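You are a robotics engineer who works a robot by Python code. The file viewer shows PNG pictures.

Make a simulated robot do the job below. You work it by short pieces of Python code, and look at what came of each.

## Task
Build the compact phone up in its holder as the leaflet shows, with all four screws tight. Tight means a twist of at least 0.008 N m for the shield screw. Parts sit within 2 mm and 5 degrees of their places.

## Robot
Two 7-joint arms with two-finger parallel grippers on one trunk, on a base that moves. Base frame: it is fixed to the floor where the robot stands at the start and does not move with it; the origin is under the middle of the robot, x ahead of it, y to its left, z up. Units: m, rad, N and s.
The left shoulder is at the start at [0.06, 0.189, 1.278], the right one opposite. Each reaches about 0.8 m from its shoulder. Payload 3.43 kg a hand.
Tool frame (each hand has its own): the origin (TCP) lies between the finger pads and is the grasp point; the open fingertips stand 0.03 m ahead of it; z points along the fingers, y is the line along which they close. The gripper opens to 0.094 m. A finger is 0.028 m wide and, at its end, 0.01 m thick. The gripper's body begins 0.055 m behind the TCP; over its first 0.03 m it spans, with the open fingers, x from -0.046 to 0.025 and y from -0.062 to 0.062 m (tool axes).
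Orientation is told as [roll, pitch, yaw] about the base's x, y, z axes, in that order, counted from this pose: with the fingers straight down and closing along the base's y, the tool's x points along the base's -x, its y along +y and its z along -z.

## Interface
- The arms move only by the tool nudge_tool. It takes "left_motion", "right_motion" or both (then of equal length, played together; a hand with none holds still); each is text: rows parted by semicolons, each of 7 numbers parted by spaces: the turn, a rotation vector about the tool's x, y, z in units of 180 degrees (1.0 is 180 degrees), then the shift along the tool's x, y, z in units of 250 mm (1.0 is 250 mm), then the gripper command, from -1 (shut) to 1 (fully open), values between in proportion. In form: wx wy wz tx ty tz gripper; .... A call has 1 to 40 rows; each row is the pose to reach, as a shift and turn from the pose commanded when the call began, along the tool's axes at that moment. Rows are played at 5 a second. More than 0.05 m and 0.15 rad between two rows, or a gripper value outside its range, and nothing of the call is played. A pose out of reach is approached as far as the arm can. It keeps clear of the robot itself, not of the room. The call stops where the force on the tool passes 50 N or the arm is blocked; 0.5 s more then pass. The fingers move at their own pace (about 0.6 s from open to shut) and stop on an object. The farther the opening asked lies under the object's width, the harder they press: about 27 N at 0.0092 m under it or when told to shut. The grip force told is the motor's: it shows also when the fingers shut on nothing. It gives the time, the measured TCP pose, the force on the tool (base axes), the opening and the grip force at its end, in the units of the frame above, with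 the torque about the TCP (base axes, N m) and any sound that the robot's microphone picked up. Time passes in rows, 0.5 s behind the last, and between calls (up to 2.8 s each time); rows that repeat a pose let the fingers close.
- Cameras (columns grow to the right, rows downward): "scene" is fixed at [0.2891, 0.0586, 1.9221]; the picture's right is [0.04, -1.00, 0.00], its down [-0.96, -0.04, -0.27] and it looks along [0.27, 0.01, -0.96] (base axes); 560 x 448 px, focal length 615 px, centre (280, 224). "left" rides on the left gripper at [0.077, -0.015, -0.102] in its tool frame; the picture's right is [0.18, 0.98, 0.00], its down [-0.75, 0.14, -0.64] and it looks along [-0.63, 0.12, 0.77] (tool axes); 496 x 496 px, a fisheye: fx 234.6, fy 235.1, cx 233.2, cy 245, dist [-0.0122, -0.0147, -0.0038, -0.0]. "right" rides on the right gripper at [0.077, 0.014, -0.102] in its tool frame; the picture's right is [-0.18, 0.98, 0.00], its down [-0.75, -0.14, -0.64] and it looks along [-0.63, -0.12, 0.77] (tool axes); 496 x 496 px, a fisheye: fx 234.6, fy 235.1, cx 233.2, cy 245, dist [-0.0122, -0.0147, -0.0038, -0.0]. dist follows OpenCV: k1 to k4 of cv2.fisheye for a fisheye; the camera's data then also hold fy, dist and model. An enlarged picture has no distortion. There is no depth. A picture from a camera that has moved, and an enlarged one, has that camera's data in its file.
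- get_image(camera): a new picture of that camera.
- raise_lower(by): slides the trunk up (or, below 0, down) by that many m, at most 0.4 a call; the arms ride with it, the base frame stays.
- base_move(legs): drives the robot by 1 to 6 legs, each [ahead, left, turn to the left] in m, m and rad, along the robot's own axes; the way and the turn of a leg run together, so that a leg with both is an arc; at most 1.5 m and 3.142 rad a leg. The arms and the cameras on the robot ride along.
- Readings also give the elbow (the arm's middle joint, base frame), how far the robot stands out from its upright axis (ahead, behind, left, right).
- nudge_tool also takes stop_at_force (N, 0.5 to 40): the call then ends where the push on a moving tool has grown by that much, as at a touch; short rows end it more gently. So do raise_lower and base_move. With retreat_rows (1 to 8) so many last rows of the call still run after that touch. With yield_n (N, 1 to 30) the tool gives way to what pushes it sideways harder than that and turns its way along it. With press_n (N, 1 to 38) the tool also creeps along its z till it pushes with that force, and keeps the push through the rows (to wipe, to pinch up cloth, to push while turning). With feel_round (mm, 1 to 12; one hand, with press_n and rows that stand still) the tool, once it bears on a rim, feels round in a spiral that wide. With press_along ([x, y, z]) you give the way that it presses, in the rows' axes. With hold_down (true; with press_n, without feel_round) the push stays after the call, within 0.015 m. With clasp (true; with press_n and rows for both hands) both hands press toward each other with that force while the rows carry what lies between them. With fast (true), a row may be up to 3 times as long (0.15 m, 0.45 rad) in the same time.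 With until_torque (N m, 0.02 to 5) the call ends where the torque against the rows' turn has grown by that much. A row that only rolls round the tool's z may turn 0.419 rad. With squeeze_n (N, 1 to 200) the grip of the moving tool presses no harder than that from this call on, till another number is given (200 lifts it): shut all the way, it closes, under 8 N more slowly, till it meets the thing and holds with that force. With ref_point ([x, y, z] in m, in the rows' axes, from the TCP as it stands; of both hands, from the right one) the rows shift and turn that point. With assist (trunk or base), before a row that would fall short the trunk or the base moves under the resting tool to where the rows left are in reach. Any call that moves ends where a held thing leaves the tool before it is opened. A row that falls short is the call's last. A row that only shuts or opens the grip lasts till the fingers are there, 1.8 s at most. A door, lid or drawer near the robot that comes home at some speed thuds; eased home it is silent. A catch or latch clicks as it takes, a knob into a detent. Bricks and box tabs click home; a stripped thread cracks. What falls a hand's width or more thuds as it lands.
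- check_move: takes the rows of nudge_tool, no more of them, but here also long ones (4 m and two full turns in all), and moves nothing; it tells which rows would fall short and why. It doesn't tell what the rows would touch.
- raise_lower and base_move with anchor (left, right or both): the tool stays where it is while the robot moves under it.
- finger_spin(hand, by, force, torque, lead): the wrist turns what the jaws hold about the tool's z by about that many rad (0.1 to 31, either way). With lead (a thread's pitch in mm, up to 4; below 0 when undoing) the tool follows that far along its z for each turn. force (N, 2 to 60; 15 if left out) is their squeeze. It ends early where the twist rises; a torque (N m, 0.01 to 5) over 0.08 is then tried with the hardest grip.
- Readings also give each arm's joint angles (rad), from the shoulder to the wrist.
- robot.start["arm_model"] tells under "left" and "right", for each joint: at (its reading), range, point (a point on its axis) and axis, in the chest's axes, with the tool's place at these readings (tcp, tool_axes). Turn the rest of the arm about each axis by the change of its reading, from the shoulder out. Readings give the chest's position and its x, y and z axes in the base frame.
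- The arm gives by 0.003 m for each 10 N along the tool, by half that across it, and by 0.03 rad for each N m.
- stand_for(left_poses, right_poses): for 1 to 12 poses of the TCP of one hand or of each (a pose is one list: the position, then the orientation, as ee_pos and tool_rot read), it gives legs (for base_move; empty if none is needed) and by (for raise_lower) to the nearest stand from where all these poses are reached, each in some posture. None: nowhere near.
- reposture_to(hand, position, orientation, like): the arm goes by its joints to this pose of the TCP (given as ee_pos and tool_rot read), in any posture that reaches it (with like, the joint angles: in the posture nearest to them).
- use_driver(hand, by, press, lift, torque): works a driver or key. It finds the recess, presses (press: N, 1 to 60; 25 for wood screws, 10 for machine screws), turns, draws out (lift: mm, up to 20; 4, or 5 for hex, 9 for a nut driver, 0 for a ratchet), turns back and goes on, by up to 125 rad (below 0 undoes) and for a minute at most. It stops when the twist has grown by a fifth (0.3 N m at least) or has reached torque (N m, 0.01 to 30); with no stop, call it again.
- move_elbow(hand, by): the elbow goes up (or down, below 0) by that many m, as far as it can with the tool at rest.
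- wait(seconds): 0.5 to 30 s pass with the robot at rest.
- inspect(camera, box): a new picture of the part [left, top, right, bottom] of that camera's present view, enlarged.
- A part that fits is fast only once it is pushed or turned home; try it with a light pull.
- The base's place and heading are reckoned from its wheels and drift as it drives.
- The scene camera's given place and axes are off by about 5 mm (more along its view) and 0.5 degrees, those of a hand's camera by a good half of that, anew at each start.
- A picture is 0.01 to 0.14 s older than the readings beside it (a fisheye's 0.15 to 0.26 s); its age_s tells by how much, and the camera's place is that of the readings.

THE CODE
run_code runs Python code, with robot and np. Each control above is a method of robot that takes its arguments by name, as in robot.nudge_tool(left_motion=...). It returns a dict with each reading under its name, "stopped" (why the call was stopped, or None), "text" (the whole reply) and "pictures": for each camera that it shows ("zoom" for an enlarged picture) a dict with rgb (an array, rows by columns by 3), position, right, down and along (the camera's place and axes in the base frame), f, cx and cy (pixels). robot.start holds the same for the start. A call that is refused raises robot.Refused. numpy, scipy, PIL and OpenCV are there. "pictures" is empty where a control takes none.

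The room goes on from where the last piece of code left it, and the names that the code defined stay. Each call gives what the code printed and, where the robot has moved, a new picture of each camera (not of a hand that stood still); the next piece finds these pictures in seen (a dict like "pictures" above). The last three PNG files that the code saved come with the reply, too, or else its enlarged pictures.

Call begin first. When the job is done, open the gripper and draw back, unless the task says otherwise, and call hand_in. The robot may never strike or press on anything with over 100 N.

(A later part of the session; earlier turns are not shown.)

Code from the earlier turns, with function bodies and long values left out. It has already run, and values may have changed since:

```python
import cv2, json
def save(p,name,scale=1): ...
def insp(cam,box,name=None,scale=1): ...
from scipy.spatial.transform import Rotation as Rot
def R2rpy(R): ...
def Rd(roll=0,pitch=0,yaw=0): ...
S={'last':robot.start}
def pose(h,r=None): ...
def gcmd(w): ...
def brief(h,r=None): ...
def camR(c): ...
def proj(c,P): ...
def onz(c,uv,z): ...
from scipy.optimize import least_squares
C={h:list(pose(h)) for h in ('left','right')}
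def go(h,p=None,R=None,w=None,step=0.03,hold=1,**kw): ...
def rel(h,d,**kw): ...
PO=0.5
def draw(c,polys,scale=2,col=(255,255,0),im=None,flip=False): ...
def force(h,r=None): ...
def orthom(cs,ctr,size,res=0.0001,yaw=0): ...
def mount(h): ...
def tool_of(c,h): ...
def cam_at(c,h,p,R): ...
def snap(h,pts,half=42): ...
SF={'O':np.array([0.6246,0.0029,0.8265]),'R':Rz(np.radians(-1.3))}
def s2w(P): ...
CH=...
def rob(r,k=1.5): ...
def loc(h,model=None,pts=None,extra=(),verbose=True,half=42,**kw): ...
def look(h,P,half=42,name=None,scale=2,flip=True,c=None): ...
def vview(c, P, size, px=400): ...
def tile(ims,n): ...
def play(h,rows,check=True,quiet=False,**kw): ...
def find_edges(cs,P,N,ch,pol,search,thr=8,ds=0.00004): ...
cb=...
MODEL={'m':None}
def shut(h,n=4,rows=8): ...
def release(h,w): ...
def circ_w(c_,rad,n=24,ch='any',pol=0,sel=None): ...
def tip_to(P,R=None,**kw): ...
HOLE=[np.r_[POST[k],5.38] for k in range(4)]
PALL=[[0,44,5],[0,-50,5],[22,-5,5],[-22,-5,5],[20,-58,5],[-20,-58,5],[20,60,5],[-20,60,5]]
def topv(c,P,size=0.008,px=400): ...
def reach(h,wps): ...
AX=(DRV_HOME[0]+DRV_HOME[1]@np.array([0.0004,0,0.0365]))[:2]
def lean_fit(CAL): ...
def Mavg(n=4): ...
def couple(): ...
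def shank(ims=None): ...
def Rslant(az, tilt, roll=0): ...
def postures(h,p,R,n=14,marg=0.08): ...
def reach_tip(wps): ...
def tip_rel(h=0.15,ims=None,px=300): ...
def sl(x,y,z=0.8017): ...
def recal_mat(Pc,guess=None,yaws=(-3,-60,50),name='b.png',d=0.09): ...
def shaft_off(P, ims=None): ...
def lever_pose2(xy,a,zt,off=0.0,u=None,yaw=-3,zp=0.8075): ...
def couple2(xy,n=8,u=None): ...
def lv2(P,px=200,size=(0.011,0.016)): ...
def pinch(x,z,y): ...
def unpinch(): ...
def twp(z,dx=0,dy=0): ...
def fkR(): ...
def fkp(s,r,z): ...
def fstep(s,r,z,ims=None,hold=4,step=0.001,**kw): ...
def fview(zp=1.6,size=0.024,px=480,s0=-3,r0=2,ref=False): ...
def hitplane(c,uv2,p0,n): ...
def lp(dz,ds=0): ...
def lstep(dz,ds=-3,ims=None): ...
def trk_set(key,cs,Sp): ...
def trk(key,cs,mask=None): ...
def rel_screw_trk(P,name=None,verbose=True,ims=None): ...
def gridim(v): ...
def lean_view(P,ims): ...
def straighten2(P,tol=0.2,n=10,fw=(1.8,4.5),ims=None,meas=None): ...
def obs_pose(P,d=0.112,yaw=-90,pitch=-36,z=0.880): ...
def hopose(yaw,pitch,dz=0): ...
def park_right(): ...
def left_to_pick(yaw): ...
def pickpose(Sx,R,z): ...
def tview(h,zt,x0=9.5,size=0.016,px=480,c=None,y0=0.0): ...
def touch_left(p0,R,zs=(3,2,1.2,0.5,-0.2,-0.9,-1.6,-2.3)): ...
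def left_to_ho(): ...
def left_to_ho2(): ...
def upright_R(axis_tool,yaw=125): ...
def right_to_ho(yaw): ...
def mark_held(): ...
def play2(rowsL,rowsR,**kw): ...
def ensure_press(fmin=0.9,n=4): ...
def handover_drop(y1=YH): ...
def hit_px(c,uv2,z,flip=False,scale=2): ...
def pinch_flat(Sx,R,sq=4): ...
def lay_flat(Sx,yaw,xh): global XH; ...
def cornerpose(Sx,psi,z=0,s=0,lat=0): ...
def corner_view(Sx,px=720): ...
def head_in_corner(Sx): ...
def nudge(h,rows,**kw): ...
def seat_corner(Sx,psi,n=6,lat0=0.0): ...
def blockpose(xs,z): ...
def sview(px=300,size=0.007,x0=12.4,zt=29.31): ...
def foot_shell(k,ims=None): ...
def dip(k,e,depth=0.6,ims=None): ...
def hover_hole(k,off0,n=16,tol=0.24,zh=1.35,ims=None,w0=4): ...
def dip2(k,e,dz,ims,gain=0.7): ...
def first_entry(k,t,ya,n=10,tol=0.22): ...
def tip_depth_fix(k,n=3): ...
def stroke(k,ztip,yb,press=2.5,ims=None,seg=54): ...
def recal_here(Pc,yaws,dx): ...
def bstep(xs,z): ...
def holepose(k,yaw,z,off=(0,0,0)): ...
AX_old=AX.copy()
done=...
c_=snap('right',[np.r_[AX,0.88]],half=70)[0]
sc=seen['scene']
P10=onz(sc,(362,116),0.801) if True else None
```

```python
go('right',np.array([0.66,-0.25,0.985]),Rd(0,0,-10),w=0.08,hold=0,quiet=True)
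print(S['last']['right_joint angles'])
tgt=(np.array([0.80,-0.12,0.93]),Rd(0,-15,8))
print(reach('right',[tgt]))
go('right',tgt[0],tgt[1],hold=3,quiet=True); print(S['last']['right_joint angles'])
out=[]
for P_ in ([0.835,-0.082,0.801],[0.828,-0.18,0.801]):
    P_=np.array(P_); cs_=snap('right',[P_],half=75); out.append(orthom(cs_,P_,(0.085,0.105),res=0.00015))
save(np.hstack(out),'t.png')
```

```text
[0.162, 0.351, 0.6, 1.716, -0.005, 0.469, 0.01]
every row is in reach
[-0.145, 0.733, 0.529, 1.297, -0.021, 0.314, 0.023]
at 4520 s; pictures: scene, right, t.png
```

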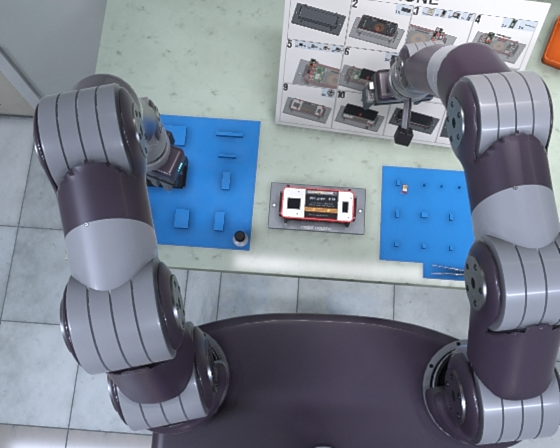

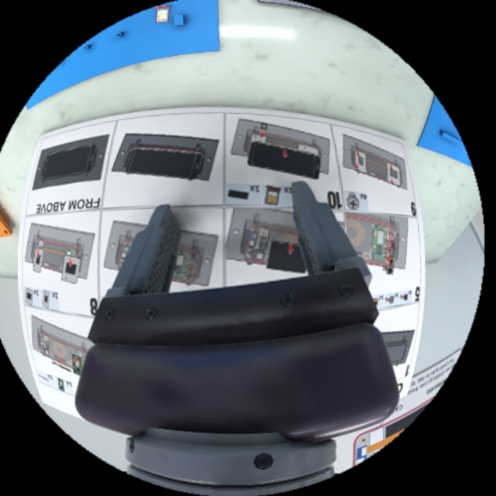

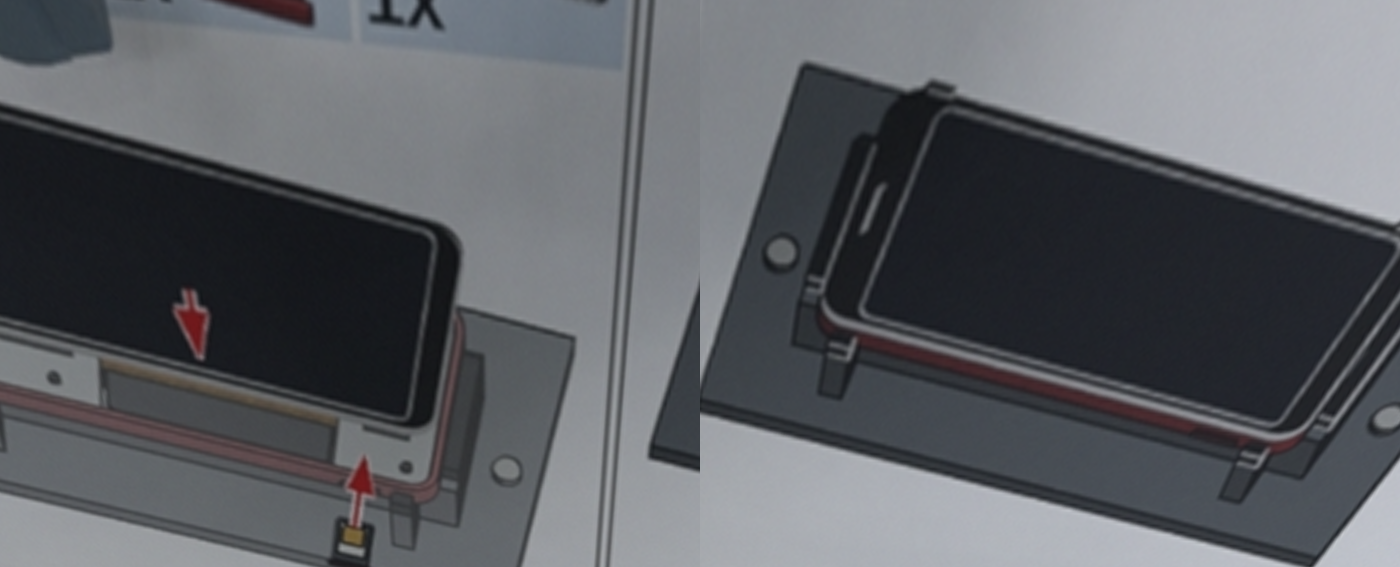

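```python
print(force('right'))
z1=insp('right',[222,108,342,228]); z2=insp('right',[108,105,228,225])
save(np.hstack([z1['rgb'][::-1,::-1],z2['rgb'][::-1,::-1]]).copy(),'t.png',1.4 if False else 1)
z3=insp('right',[238,112,298,172]); save(z3['rgb'][::-1,::-1].copy(),'t2.png',2)
```

```text
[0.22 0.31 1.73]
at 4520 s; pictures: t.png, t2.png
```

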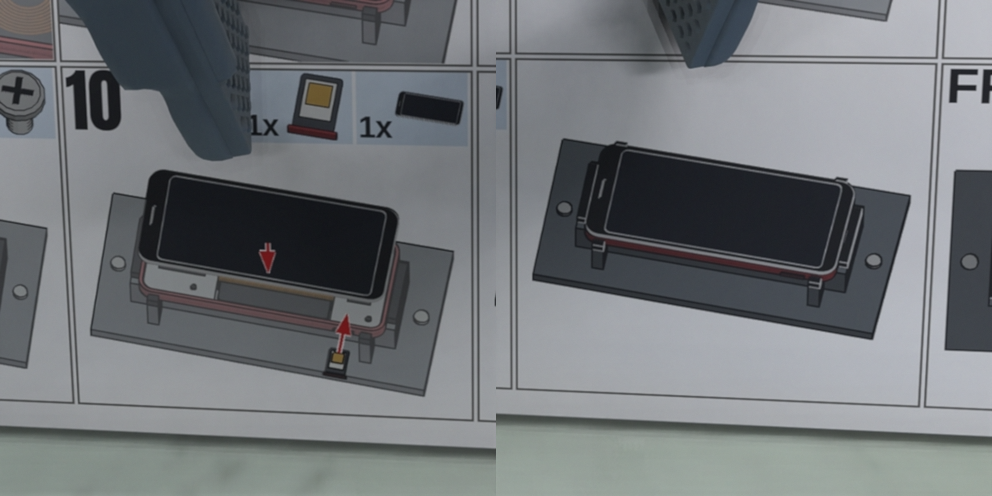

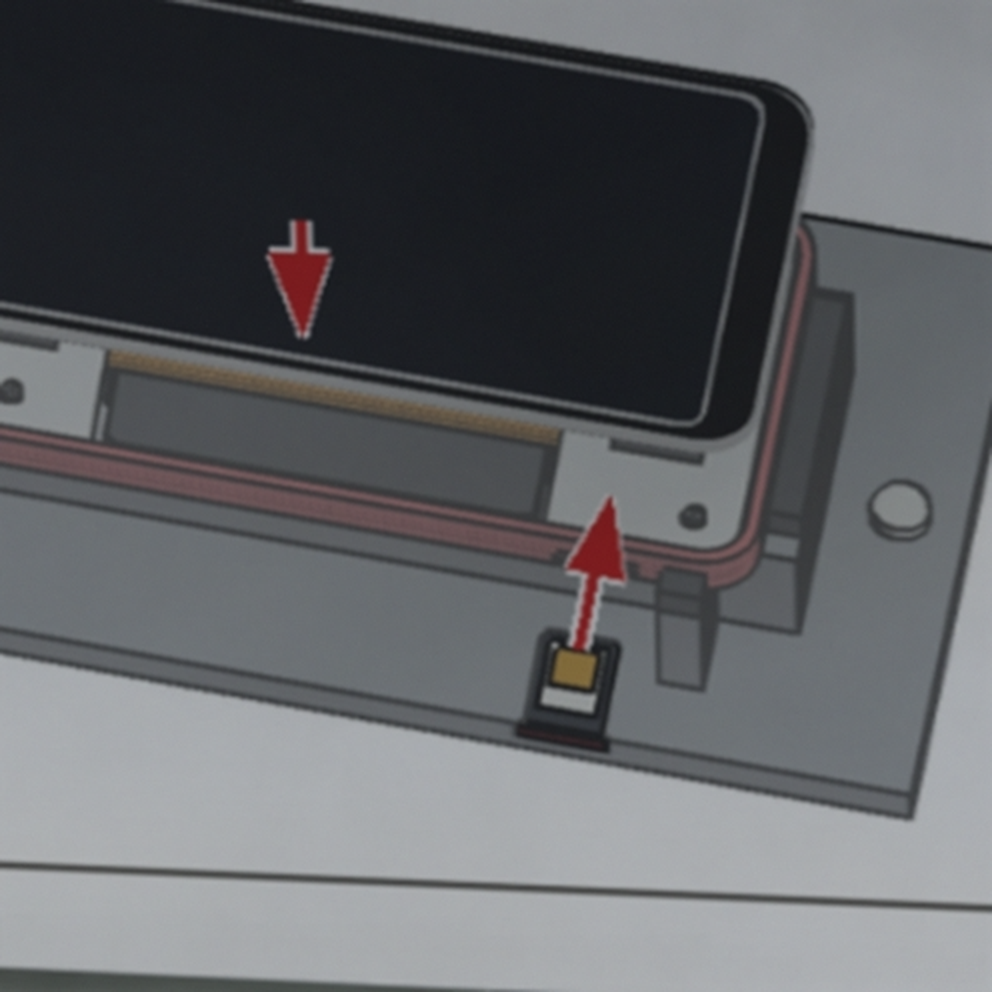

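```python
sc0=sc['rgb'].copy()
go('right',C['right'][0]+[-0.01,0,0.03],hold=3,step=0.01,quiet=True); print(force('right'))
go('right',np.array([0.62,-0.20,0.97]),Rd(0,-15,0),hold=3,quiet=True); print(force('right'),S['last']['right_joint angles'])
sc1=robot.get_image(camera='scene')['pictures']['scene']['rgb']
d_=np.abs(sc0.astype(int)-sc1).sum(2).clip(0,255).astype(np.uint8)
save(np.hstack([sc1[:200,260:],np.dstack([d_[:200,260:]]*3)]),'t.png',2)
```

```text
[-0.29 -0.09  0.12]
[-0.32 -0.62  0.28] [0.04, 0.199, 0.764, 2.012, -0.101, -0.105, 0.056]
at 4524 s; pictures: scene, right, t.png
```

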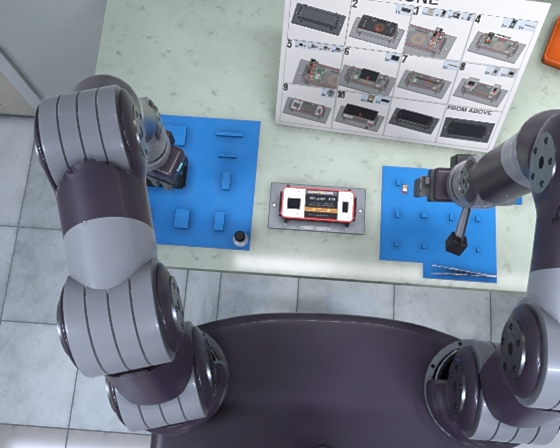

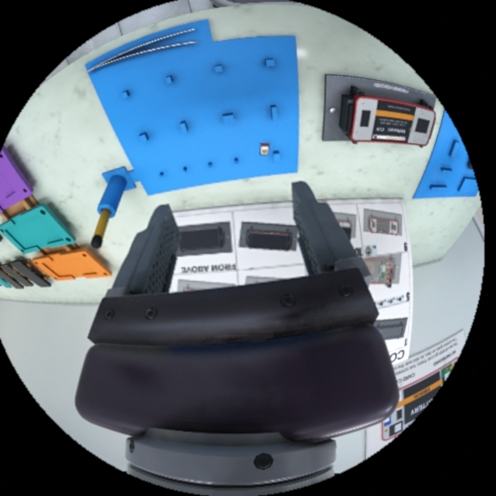

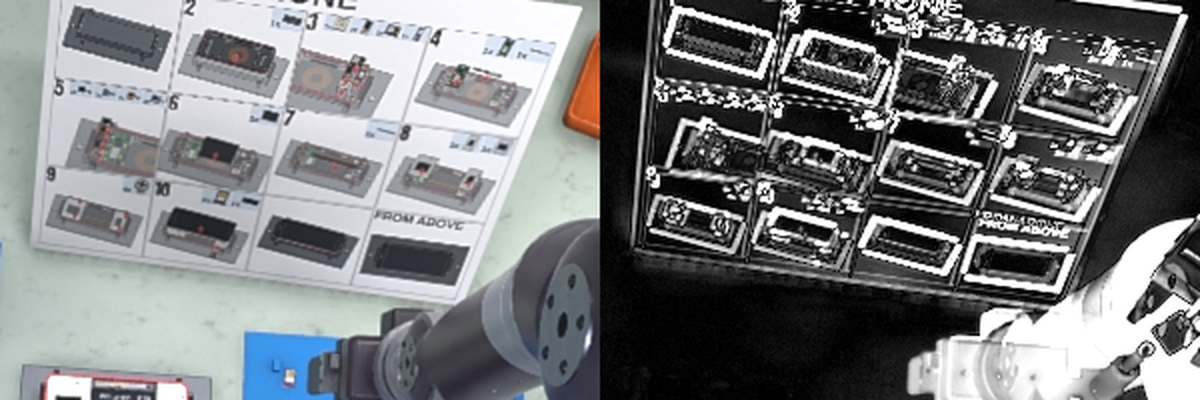

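```python
sh_=cv2.phaseCorrelate(np.float32(sc0[10:140,300:480].mean(2)),np.float32(sc1[10:140,300:480].mean(2))); print('leaflet shift px',sh_)
SLOT=np.array([-29.5,-44.82,2.0]); PS=s2w(SLOT); print(PS)
CORR=np.array([0.0133,0,0.03038])
def rcorner(P,psi=0,pit=-46,roll=0):
    R=Rd(roll,pit,psi); return np.array(P)-R@CORR,R
wp=[rcorner(PS+[-0.03,-0.03,0.08],-1.6,-30),rcorner(PS+[-0.025,0,0.03],-1.6),rcorner(PS+[-0.025,0,0.0],-1.6)]
print(reach('right',wp)); print(postures('right',*wp[-1]))
```

```text
leaflet shift px ((-2.122939841331828, -3.267201624989781), 0.9402128692124606)
[ 0.5937 -0.0404  0.8284]
right hand would fall short: row 2, 3 (row 2: the arm would meet the robot's body; short by 0.044 m and 0.209 rad; the last pose is in reach with the trunk moved by -0.25 m; with assist the robot looks for a place from which the rows are in reach)
[array([-0.9675,  1.4649, -0.1309,  2.4519,  0.6901, -1.2437,  0.561 ])]
at 4524 s; pictures: scene
```

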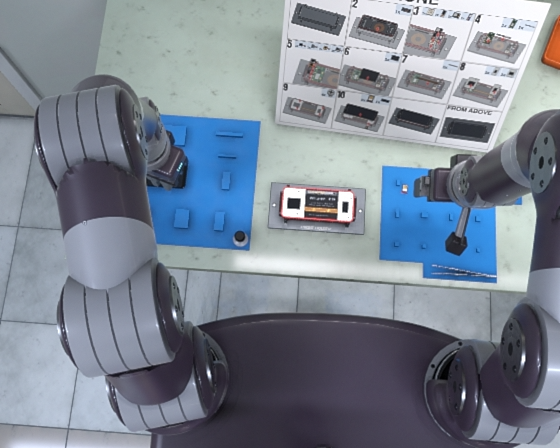

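```python
for pit,psi,dx,dz in [(-30,0,-0.0,0.025),(-30,20,0,0.025),(-40,20,0.02,0.025),(-46,30,0.02,0.025),(-55,30,0.04,0.03),(-46,0,0.05,0.03),(-60,0,0.08,0.04),(-25,0,-0.02,0.0)]:
    w1=rcorner(PS+[dx,0,dz+0.05],psi,-30); w2=rcorner(PS+[dx,0,dz],psi,pit)
    Rm,pm_=mount('right'); cp=w2[0]+w2[1]@pm_
    print(pit,psi,dx,dz,'cam rel',((cp-PS)*1e3).round(0),reach('right',[w1,w2])[:150])
```

```text
-30 0 -0.0 0.025 cam rel [-124.   16.  107.] every row is in reach
-30 20 0 0.025 cam rel [-122.  -27.  107.] every row is in reach
-40 20 0.02 0.025 cam rel [-114.  -32.   84.] every row is in reach
-46 30 0.02 0.025 cam rel [-111.  -57.   70.] every row is in reach
-55 30 0.04 0.03 cam rel [-96. -60.  52.] every row is in reach
-46 0 0.05 0.03 cam rel [-92.  16.  75.] every row is in reach
-60 0 0.08 0.04 cam rel [-69.  16.  49.] every row is in reach
-25 0 -0.02 0.0 cam rel [-137.   16.   93.] every row is in reach
at 4524 s; pictures: scene
```

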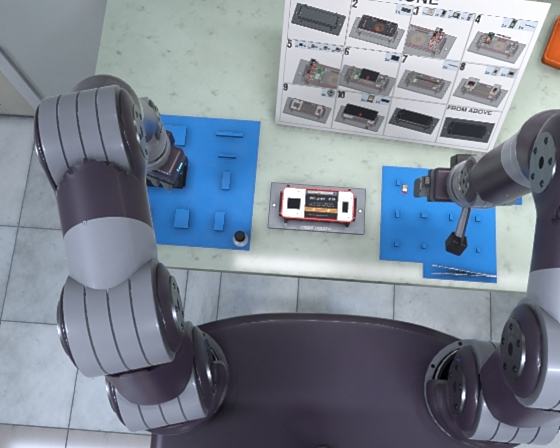

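```python
w1=rcorner(PS+[0.05,-0.03,0.09],0,-35); w2=rcorner(PS+[0.075,-0.012,0.05],0,-60); w3=rcorner(PS+[0.075,-0.012,0.028],0,-60)
print(reach('right',[w1,w2,w3]))
go('right',*w1,hold=0,quiet=True); go('right',*w2,hold=0,quiet=True); go('right',*w3,hold=4,step=0.01,quiet=True); brief('right'); print(S['last']['right_joint angles'])
cs_=loc('right',MODEL['m'],pts=PALL,extra=[PS],verbose=True)
def wallv(c,b0=-46,z0=2.5,size=(30,14),k=30,a=-29.5):
    W=int(size[0]*k); H=int(size[1]*k); B_,Z_=np.meshgrid(b0-(np.arange(W)+0.5-W/2)/k,z0-(np.arange(H)+0.5-H/2)/k)
    Q=SF['O']+np.stack([0*B_+a,B_,Z_],-1)@SF['R'].T*1e-3; uv=np.float32(proj(c,Q)); im=cv2.remap(c['rgb'],uv[...,0]-PO,uv[...,1]-PO,cv2.INTER_CUBIC)
    im=np.uint8(255*(im/255.)**0.7).copy()
    for b_ in range(int(b0-size[0]/2),int(b0+size[0]/2)+1):
        u=int(W/2-(b_-b0)*k); cv2.line(im,(u,0),(u,8),(255,255,0),1)
        if b_%2==0: cv2.putText(im,str(b_),(u-12,20),0,0.35,(255,255,0))
    for z_ in range(int(z0-size[1]/2),int(z0+size[1]/2)+1):
        v_=int(H/2-(z_-z0)*k); cv2.line(im,(0,v_),(8,v_),(255,255,0),1); cv2.putText(im,str(z_),(10,v_+4),0,0.35,(255,255,0))
    return im
save(wallv(cs_[-1],size=(34,18)),'t.png'); save(cs_[-1]['rgb'][::-1,::-1].copy(),'t2.png',2)
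```

```text
every row is in reach
right t=4528.6 p [ 0.647  -0.0519  0.8835] rpy [ -0.4  -59.99   0.63] F [-0.1, 0.3, -0.7] w 0.0797 gf 0.1 stopped None
[-0.686, 0.695, 1.148, 1.534, 0.616, -1.239, 0.155]
loc n 161 inl 160 med 0.015 e [-0.06  0.02  0.05] [-0.56  0.62 -0.2 ]
at 4529 s; pictures: scene, right, t.png, t2.png
```

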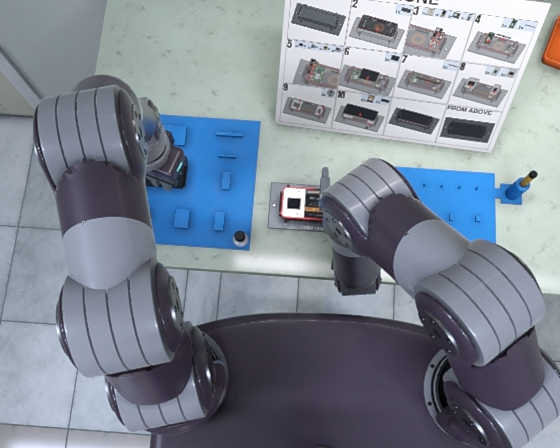

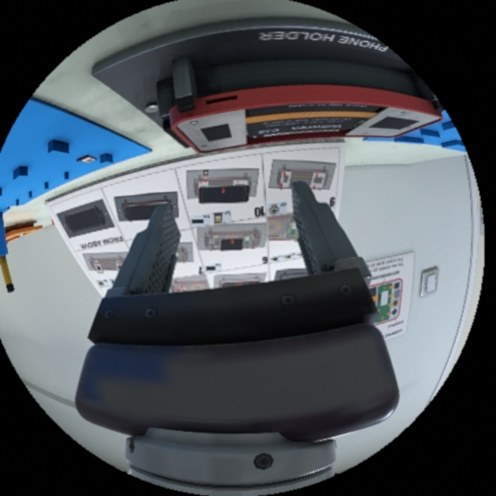

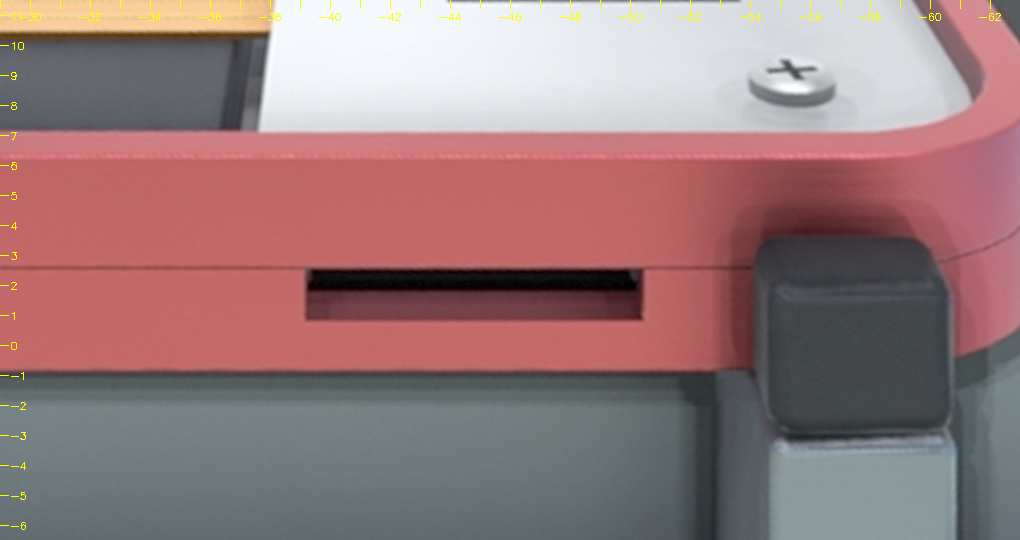

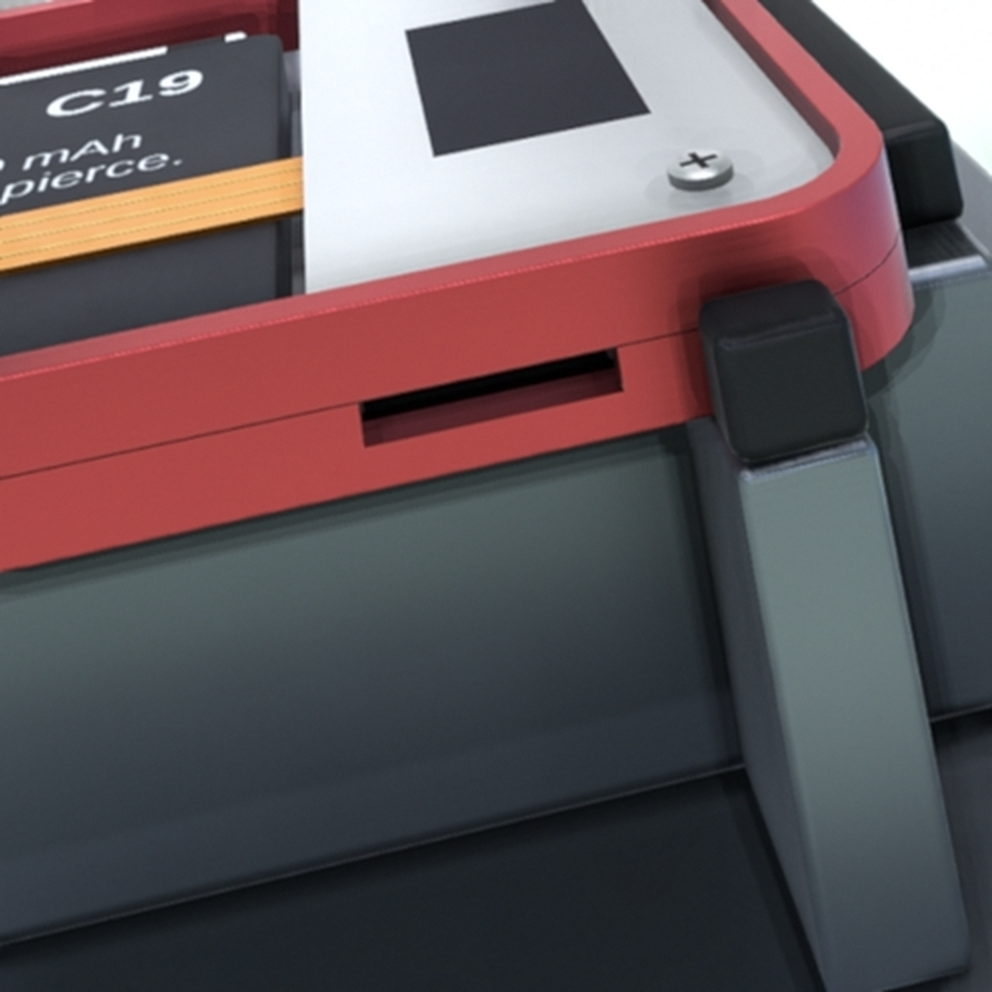

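```python
ims=[]
for k_ in range(4):
    H_=s2w(HOLE[k_]); c_=cam_at(look('right',H_,24),'right',*tool_of(cs_[-1],'right'))
    v=vview(c_,H_,(0.009,0.006),360); ims.append(np.array(draw(v,[circ_w(H_,1.55e-3,32)[0]],1,(255,0,0))))
save(tile(ims,2),'t.png')
```

```text
at 4529 s; pictures: t.png
```

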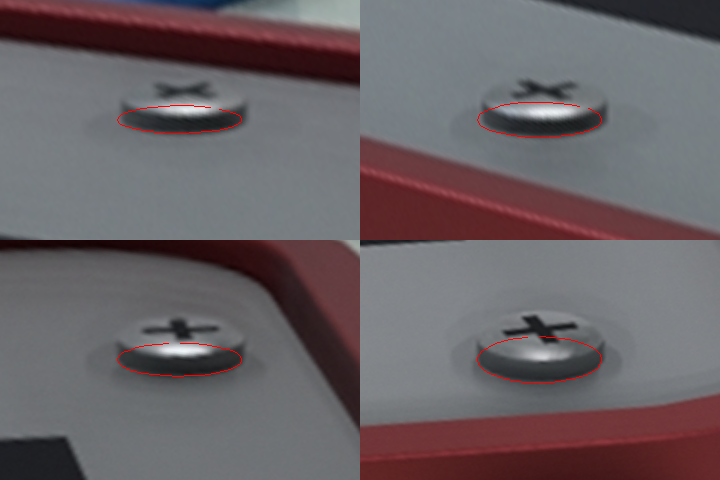

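```python
PT=np.array([0.671,-0.162,0.8047])
go('right',*rcorner(PS+[0.06,-0.03,0.06],0,-55),hold=0,quiet=True)
w3=rcorner(PT+[0.02,-0.012,0.04],0,-55)
go('right',*w3,hold=4,quiet=True); print(S['last']['right_joint angles'])
ca=snap('right',[PT],half=30)[0]
va=vview(ca,PT,(0.026,0.016),780)
w4=(np.array([0.672,-0.174,0.868]),Rd(0,0,-8))
go('right',*rcorner(PT+[0.0,-0.012,0.05],-3,-28),hold=0,quiet=True)
go('right',*w4,hold=4,w=0.05,quiet=True); print(S['last']['right_joint angles'])
cb=snap('right',[PT],half=30)[0]
save(np.uint8(255*(va['rgb']/255.)**0.7),'t.png'); save(np.uint8(255*(topv(cb,PT,size=0.03,px=750)/255.)**0.7),'t2.png')
```

```text
[-0.079, 0.663, 1.182, 1.571, 0.07, -1.237, 0.017]
Traceback (most recent call last):
  File "code468", line 9, in <module>
    go('right',*w4,hold=4,w=0.05,quiet=True); print(S['last']['right_joint angles'])
    ~~^^^^^^^^^^^^^^^^^^^^^^^^^^^^^^^^^^^^^^
  File "code14", line 37, in go
    return play(h,path_rows(h,[(p,R,None if w is None else gcmd(w))],step=step,hold=hold),**kw)
  File "code41", line 7, in play
    if 'every row is in reach' not in t: raise RuntimeError(t)
                                         ^^^^^^^^^^^^^^^^^^^^^
RuntimeError: right hand would fall short: row 5, 6, 7, 8, 9 (row 5: the arm can't take that pose from this posture; short by 0.003 m and 0.087 rad; another posture of the arm reaches the last pose; with assist the robot looks for a place from which the rows are in reach)
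at 4533 s; pictures: scene, right, 14729_zoom.png
```

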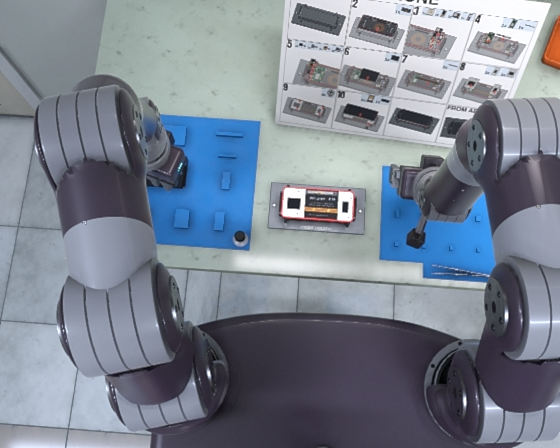

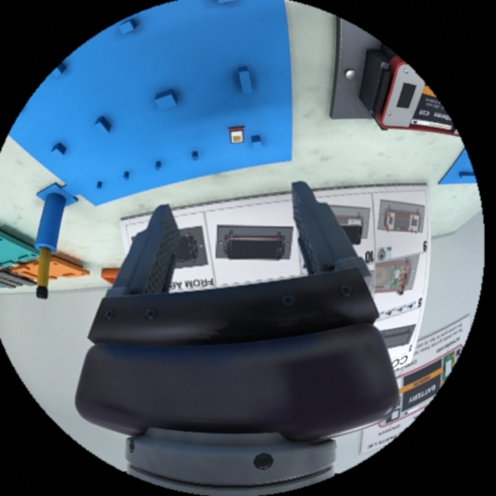

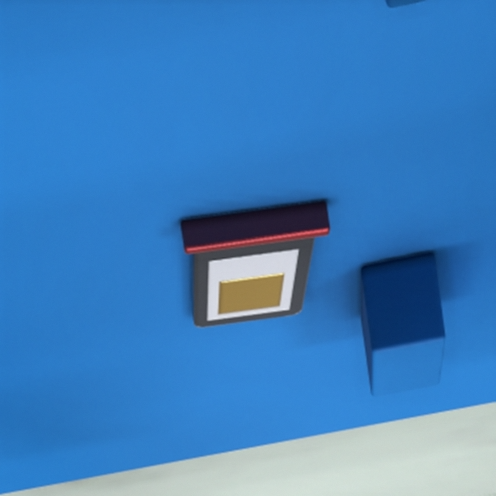

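```python
print(S['last']['right_joint angles'],pose('right')[0])
def arm_az(h,p):
    return np.degrees(np.arctan2(p[1]-(0.189 if h=='left' else -0.189),p[0]-0.2995))
p4=np.array([0.672,-0.174,0.875]); az=arm_az('right',p4); print(az)
go('right',p4+[0,0,0.01],Rd(0,-25,az),hold=0,quiet=True); print(S['last']['right_joint angles'])
go('right',p4,Rd(0,0,az),hold=0,w=0.05,quiet=True); print(S['last']['right_joint angles'])
go('right',*w4,hold=4,quiet=True); print(S['last']['right_joint angles'])
cb=snap('right',[PT],half=30)[0]
save(np.uint8(255*(va['rgb']/255.)**0.7),'t.png'); save(np.uint8(255*(topv(cb,PT,size=0.03,px=750)/255.)**0.7),'t2.png')
```

```text
[-0.079, 0.497, 0.92, 1.744, 0.126, -0.513, -0.002] [ 0.6657 -0.173   0.8883]
2.305966723995029
[-0.045, 0.515, 0.888, 1.719, 0.009, -0.421, -0.007]
[-0.044, 0.744, 0.613, 1.55, -0.009, 0.234, 0.009]
[-0.044, 0.763, 0.62, 1.534, -0.016, 0.22, 0.192]
at 4536 s; pictures: scene, right, t.png, t2.png
```

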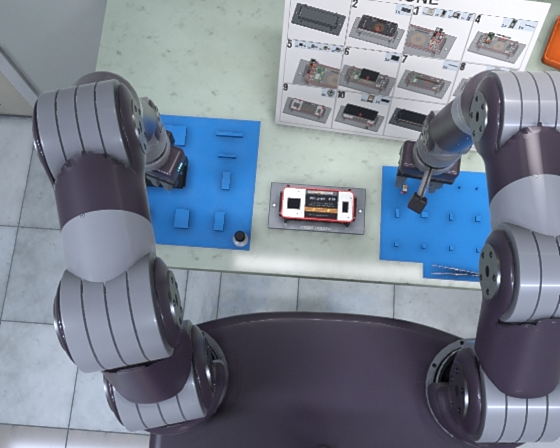

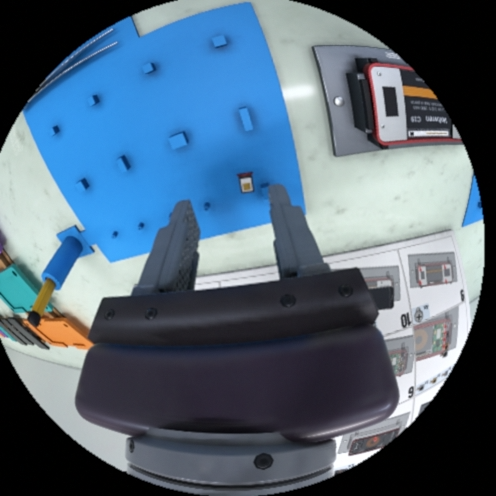

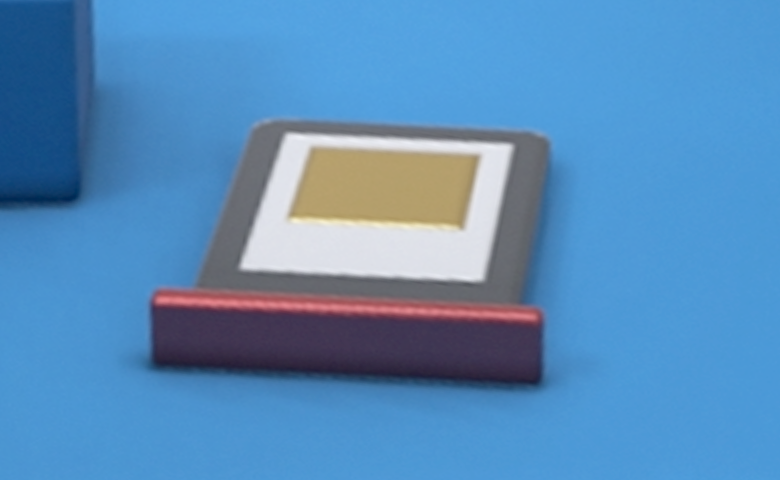

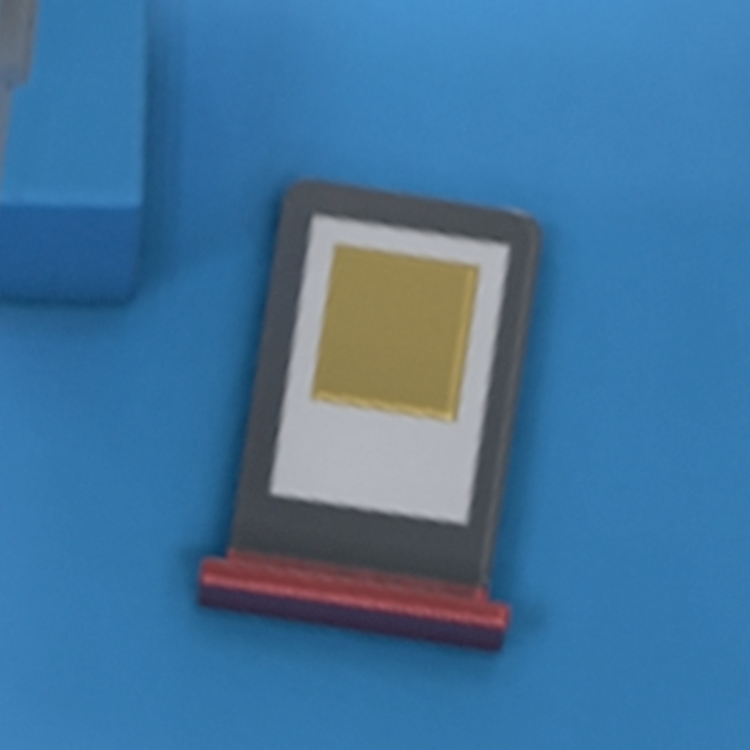

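```python
PF=np.array([0.6618,-0.1612,0.8035]); XF=0.011; ZCR=0.03038
def traypose(z,yaw=171.5,P=None):
    R=Rd(0,0,yaw); return (PF if P is None else P)+[0,0,z*1e-3]-R@np.array([XF,0,ZCR]),R
go('right',np.array([0.655,-0.165,0.885]),Rd(0,0,80),w=0.02,hold=0,quiet=True)
go('right',*traypose(30),w=0.019,hold=0,quiet=True); print(S['last']['right_joint angles'])
go('right',*traypose(6),hold=4,step=0.01,quiet=True); brief('right')
def trv(zt,x0=17,size=0.03,px=600,c=None):
    if c is None:
        p,R=pose('right'); c=snap('right',[p+R@np.array([x0*1e-3,0,zt*1e-3])],half=32)[0]
    return tview('right',zt,x0=x0,size=size,px=px,c=c)
save(trv(30.38+6-1.3),'t.png')
```

```text
[-0.089, 0.754, 0.627, 1.604, -0.042, 0.155, -2.868]
right t=4545.0 p [ 0.6481 -0.1582  0.8411] rpy [  0.4    0.06 171.54] F [0.1, -0.2, 0.8] w 0.0197 gf 0.1 stopped None
at 4545 s; pictures: scene, right, t.png
```

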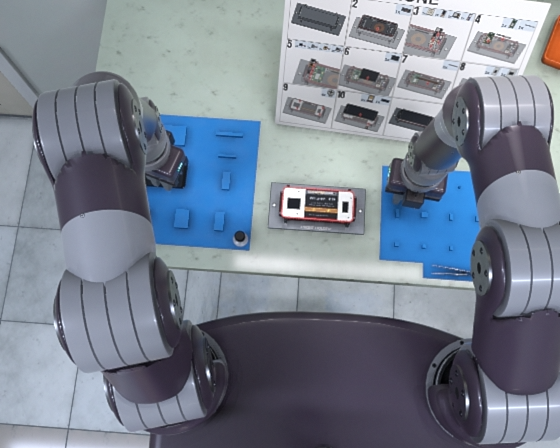

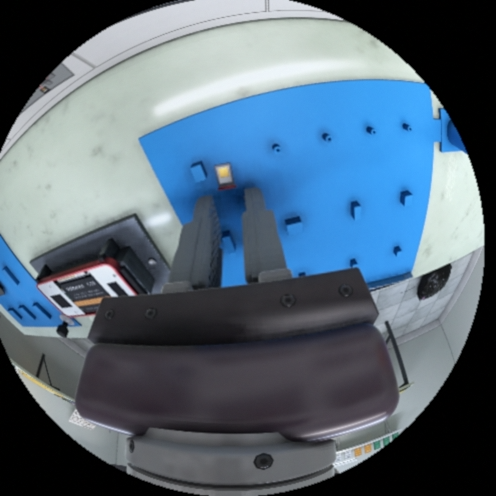

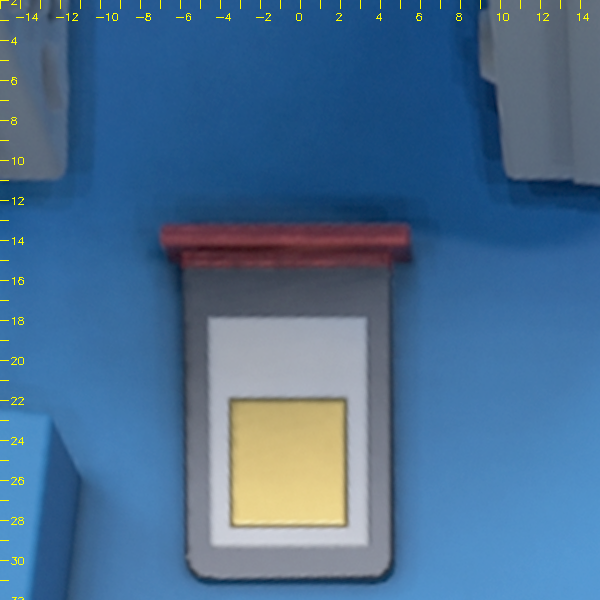

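```python
p_,R_=C['right']; PF=PF+R_@np.array([0.0032,-0.0006,0]); print(PF)
def touch_right(p0,R,zs=(3,2,1.2,0.5,-0.2,-0.9,-1.6,-2.3)):
    for z_ in zs:
        go('right',p0+[0,0,z_*1e-3],R,hold=3,quiet=True,step=0.003,check=False); f=force('right'); print(z_,f)
        if f[2]>0.8: return z_+f[2]/2.8
go('right',*traypose(4.5),hold=1,step=0.004,quiet=True)
zc=touch_right(*traypose(0)); print(zc)
save(trv(30.38-1.3,x0=18,size=0.024),'t.png')
```

```text
[ 0.6651 -0.1611  0.8035]
3 [-0.16  0.05 -0.11]
2 [ 0.   -0.13  0.04]
1.2 [-0.09  0.39 -0.14]
0.5 [ 0.06  0.3  -0.16]
-0.2 [-0.13  0.04 -0.02]
-0.9 [ 0.18 -0.06 -0.12]
-1.6 [ 0.21 -0.16 -0.15]
-2.3 [ 0.36 -0.82  1.62]
-1.721428571428571
at 4553 s; pictures: scene, right, t.png
```

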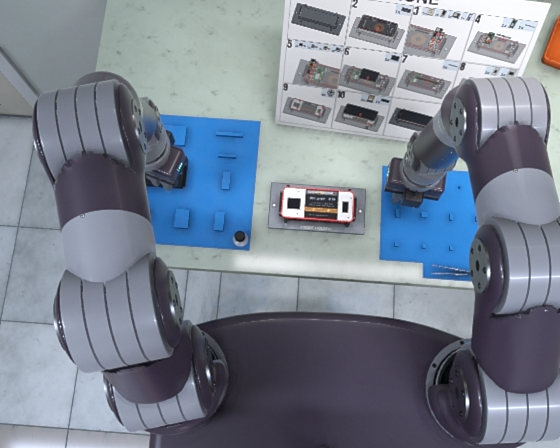

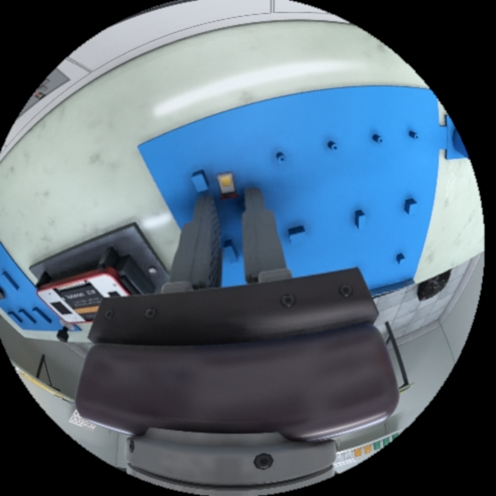

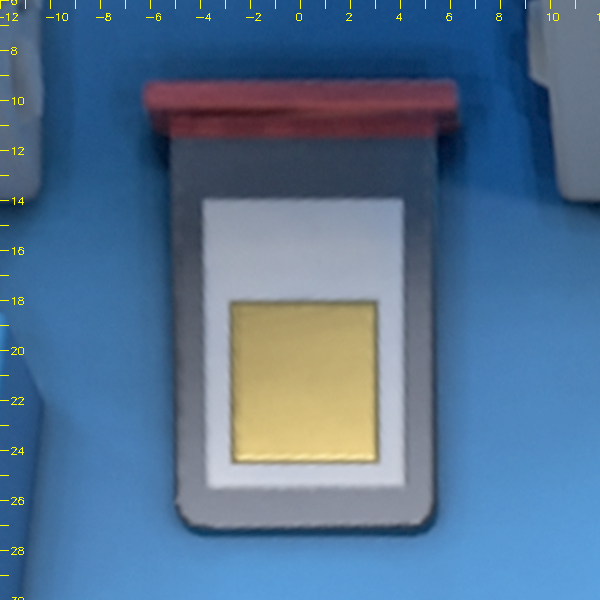

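```python
p,R=pose('right'); TREF=snap('right',[p+R@np.array([0.018,0,0.029])],half=32)[0]
play('right',[(C['right'][0]+[0,0,0.0004],C['right'][1],gcmd(0.0155))]*4,check=False,quiet=True); print(force('right'),S['last']['right_gripper_width'])
shut('right',4,rows=9); i0=trv(30.38-1.3,x0=18,size=0.024,px=480)
shut('right',10,rows=4)
rel('right',[0,0,0.008],step=0.002,hold=3,quiet=True); i1=trv(30.38-1.3,x0=18,size=0.024,px=480); brief('right')
save(tile([i0,i1],2),'t.png')
```

```text
[ 0.37 -0.8   2.13] 0.0158
right at [ 0.6542 -0.1595  0.832 ] [  0.    0.  171.5] err [-2.4  0.9  0.4] [-0.2 -0.1 -0.1] F [0.63, 0.79, 2.42] w 0.0123 gf 3.7
right at [ 0.6542 -0.1595  0.832 ] [  0.    0.  171.5] err [-2.5  0.7  0.3] [-0.1 -0.  -0.1] F [0.6, 1.28, 2.41] w 0.0117 gf 9.6
right t=4558.8 p [ 0.6518 -0.1585  0.8403] rpy [  0.17   0.06 171.43] F [0.9, -0.4, -0.7] w 0.0117 gf 9.0 stopped None
at 4559 s; pictures: scene, right, t.png
```

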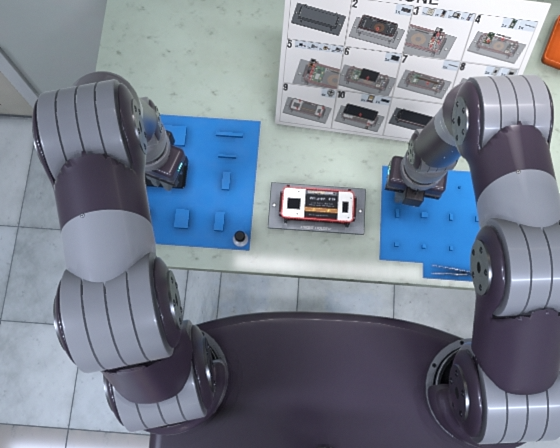

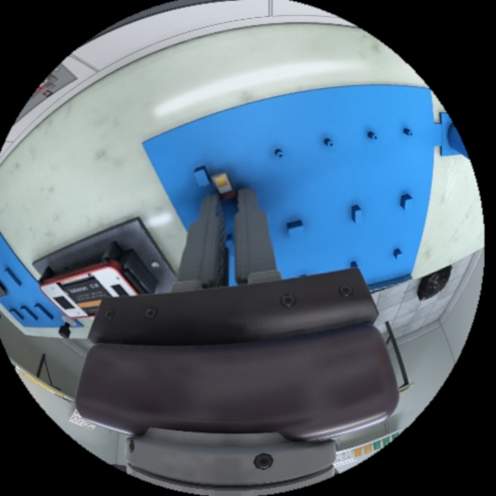

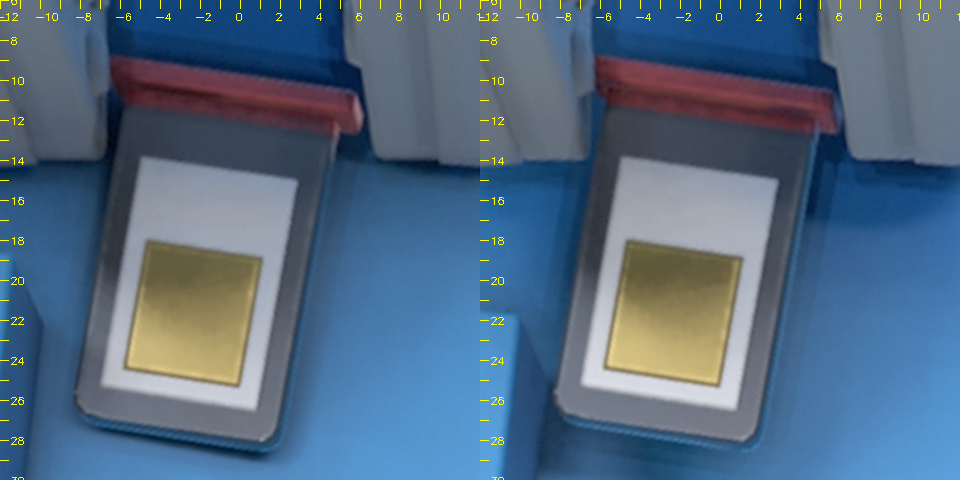

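```python
print(CH)
# tray frame: u toward the nose, v to its left, w up; origin = middle of the nose's top edge
def tray_edges(g):
    L_=[]
    for (u0,u1,v0,v1,w_,ch_,pol_) in [(g[0],g[1],g[2],g[3],0.0,'any',0),(g[4],g[5],g[6],g[7],0.03,'any',0)]:
        for a_,b_,n_ in [((u0,v0),(u1,v0),(0,-1)),((u0,v1),(u1,v1),(0,1)),((u0,v0),(u0,v1),(-1,0)),((u1,v0),(u1,v1),(1,0))]:
            t_=np.linspace(0.1,0.9,12)[:,None]; P_=np.c_[np.array(a_)*(1-t_)+np.array(b_)*t_,np.full(12,w_)]
            L_.append((P_,np.tile([n_[0],n_[1],0.0],(12,1))))
    return np.vstack([l[0] for l in L_]),np.vstack([l[1] for l in L_])
TFLIP=np.diag([1.0,-1,-1])
def tray_T(x):  # pose in the right tool frame: x = nose xyz (mm), rot vec (deg, tray axes)
    return np.array(x[:3])*1e-3,TFLIP@Rot.from_rotvec(np.radians(x[3:6])).as_matrix()
def tray_w(x,pr,Rr):
    o,R=tray_T(x); return pr+Rr@o,Rr@R
def tray_fit(views,pr,Rr,x0,sig,g=None,freeg=False,searches=(0.8,0.4,0.25),verbose=True):
    g=TG if g is None else g; y0=np.r_[x0,g]; y=y0.copy(); sg=np.r_[sig,[1.0 if freeg else 1e-5]*8]
    def mod(y):
        o,R=tray_w(y[:6],pr,Rr); P_,N_=tray_edges(y[6:]); return o+P_@R.T*1e-3,N_@R.T,np.cross(N_@R.T,R[:,2])
    for se in searches:
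        P_,N_,T_=mod(y); ob=[find_edges([c],P_,N_,['any']*len(P_),[0]*len(P_),se*1e-3,5)[:2] for c in views]
        def res(y):
            P_,N_,T_=mod(y); o=[]
            for c,(d,ok) in zip(views,ob):
                m=np.cross(T_[ok],d[ok]@camR(c).T); m/=np.linalg.norm(m,axis=1)[:,None]; o.append(((P_[ok]-c['position'])*m).sum(1))
            return o
        s=least_squares(lambda y:np.r_[rob(np.concatenate(res(y))/(max(se/8,0.04)*1e-3)),(y-y0)/sg],y); y=s.x
    if verbose: print('x',y[:6].round(2),'inl',[(int((abs(r)<6e-5).sum()),len(r)) for r in res(y)],'sd',np.sqrt(np.diag(np.linalg.inv(s.jac.T@s.jac)))[:6].round(2))
    return y
def tray_lines(x,pr,Rr,g=None):
    g=TG if g is None else g; o,R=tray_w(x,pr,Rr); W=lambda L:[o+R@np.array(q)*1e-3 for q in L]
    rc=lambda u0,u1,v0,v1,w_:[(u0,v0,w_),(u1,v0,w_),(u1,v1,w_),(u0,v1,w_),(u0,v0,w_)]
    return [W(rc(*g[:4],0)),W(rc(*g[4:],0)),W(rc(-16,0,-5.25,5.25,0)),W([(0,-4.5,-1.2),(0,4.5,-1.2)]),W(rc(-17.1,-16.1,-6.2,6.2,0.65))]
pr,Rr=tool_of(TREF,'right')
xr=np.array([26.95,0.12,29.18,0,2.2,0]); g0=np.array([-12.8,-1.55,-3.97,3.97,-8.85,-2.5,-2.95,2.95])
y=tray_fit([TREF],pr,Rr,xr,[1e-4,1e-4,1e-4,1e-4,1e-4,1],g=g0,freeg=True); TG=y[6:].copy(); print(TG.round(2))
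v=vview(TREF,tray_w(y,pr,Rr)[0]-Rr[:,0]*0.008,(0.02,0.022),500); i0=np.array(draw(v,tray_lines(y,pr,Rr),1,(255,0,0)))
p,R=pose('right'); c_=snap('right',[p+R@np.array([0.018,0,0.029])],half=32)[0]; pr,Rr=tool_of(c_,'right')
XT=tray_fit([c_],pr,Rr,np.array([27.4,-3.3,29.3,0,3,10.0]),[1,1,0.5,4,4,3],searches=(0.9,0.6,0.4,0.25))[:6]
v=vview(c_,tray_w(XT,pr,Rr)[0]-Rr[:,0]*0.008,(0.02,0.022),500); i1=np.array(draw(v,tray_lines(XT,pr,Rr),1,(255,0,0)))
save(tile([i0,i1],2),'t.png')
```

```text
{'red': array([ 1. , -0.5, -0.5]), 'lum': array([0.3333, 0.3333, 0.3333]), 'gold': array([ 0.6,  0.4, -1. ]), 'blue': array([-1.,  0.,  1.]), 'R': array([1., 0., 0.]), 'green': array([-0.5,  1. , -0.5]), 'any': array([0., 0., 0.])}
x [26.95  0.12 29.18 -0.    2.2  -0.25] inl [(96, 96)] sd [0.   0.   0.   0.   0.   0.12]
[-12.78  -1.5   -4.05   3.85  -8.85  -2.57  -3.12   2.91]
x [27.91 -3.27 27.8  -4.25  2.9  10.93] inl [(84, 96)] sd [0.12 0.04 0.31 0.42 0.4  0.14]
at 4559 s; pictures: t.png
```

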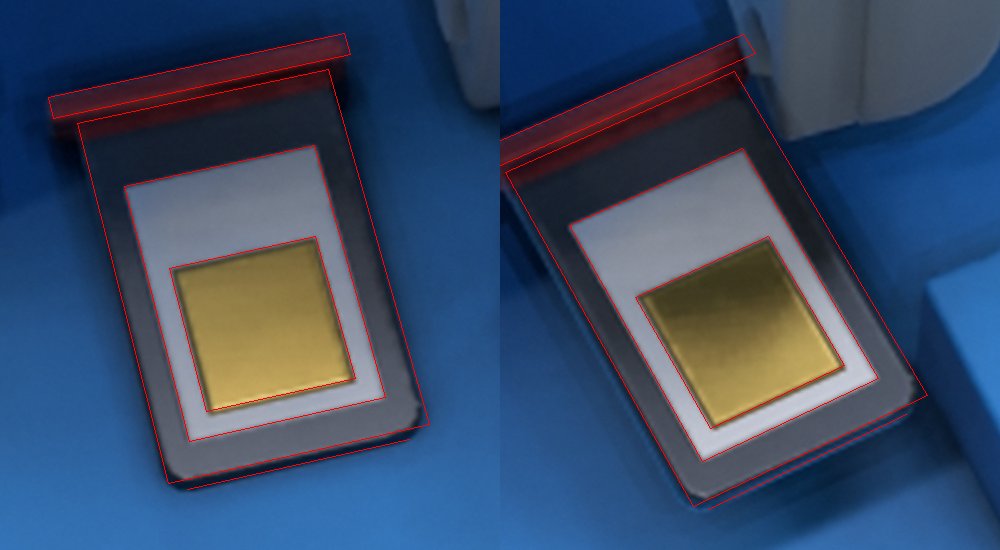

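```python
TG[[2,3,6,7]]+=0.1; XT[1]+=0.1
def slotpose(gap,db=0,dz=0,x=None,pitch=0.0):
    x=XT if x is None else x; o,Rt=tray_T(x); R=SF['R']@Rot.from_rotvec([0,np.radians(pitch),0]).as_matrix()@Rt.T
    return s2w(np.array([-29.5-gap,-44.82+db,2.3+dz]))-R@o,R
ps,Rs_=slotpose(8); print(ps,np.degrees(R2rpy(Rs_)))
go('right',np.r_[C['right'][0][:2],0.89],hold=0,quiet=True)
print(reach('right',[(ps+[0,0,0.035],Rs_),(ps,Rs_)]))
go('right',ps+[0,0,0.035],Rs_,hold=0,quiet=True); go('right',ps,Rs_,hold=4,step=0.01,quiet=True); print(S['last']['right_joint angles'])
po,Ro=obs_pose(PS,d=0.115,yaw=-80,pitch=-34,z=0.886)
print(reach('left',[(np.array([0.62,0.2,0.94]),Rd(0,-10,-60)),(po+[0,0.02,0.04],Ro),(po,Ro)]),po)
```

```text
[ 0.5561 -0.039   0.8549] [ -4.4999   2.4789 167.3668]
every row is in reach
[-0.52, 0.236, 1.276, 1.471, 0.333, 0.077, -2.737]
every row is in reach [0.5875 0.0753 0.886 ]
at 4563 s; pictures: scene, right
```

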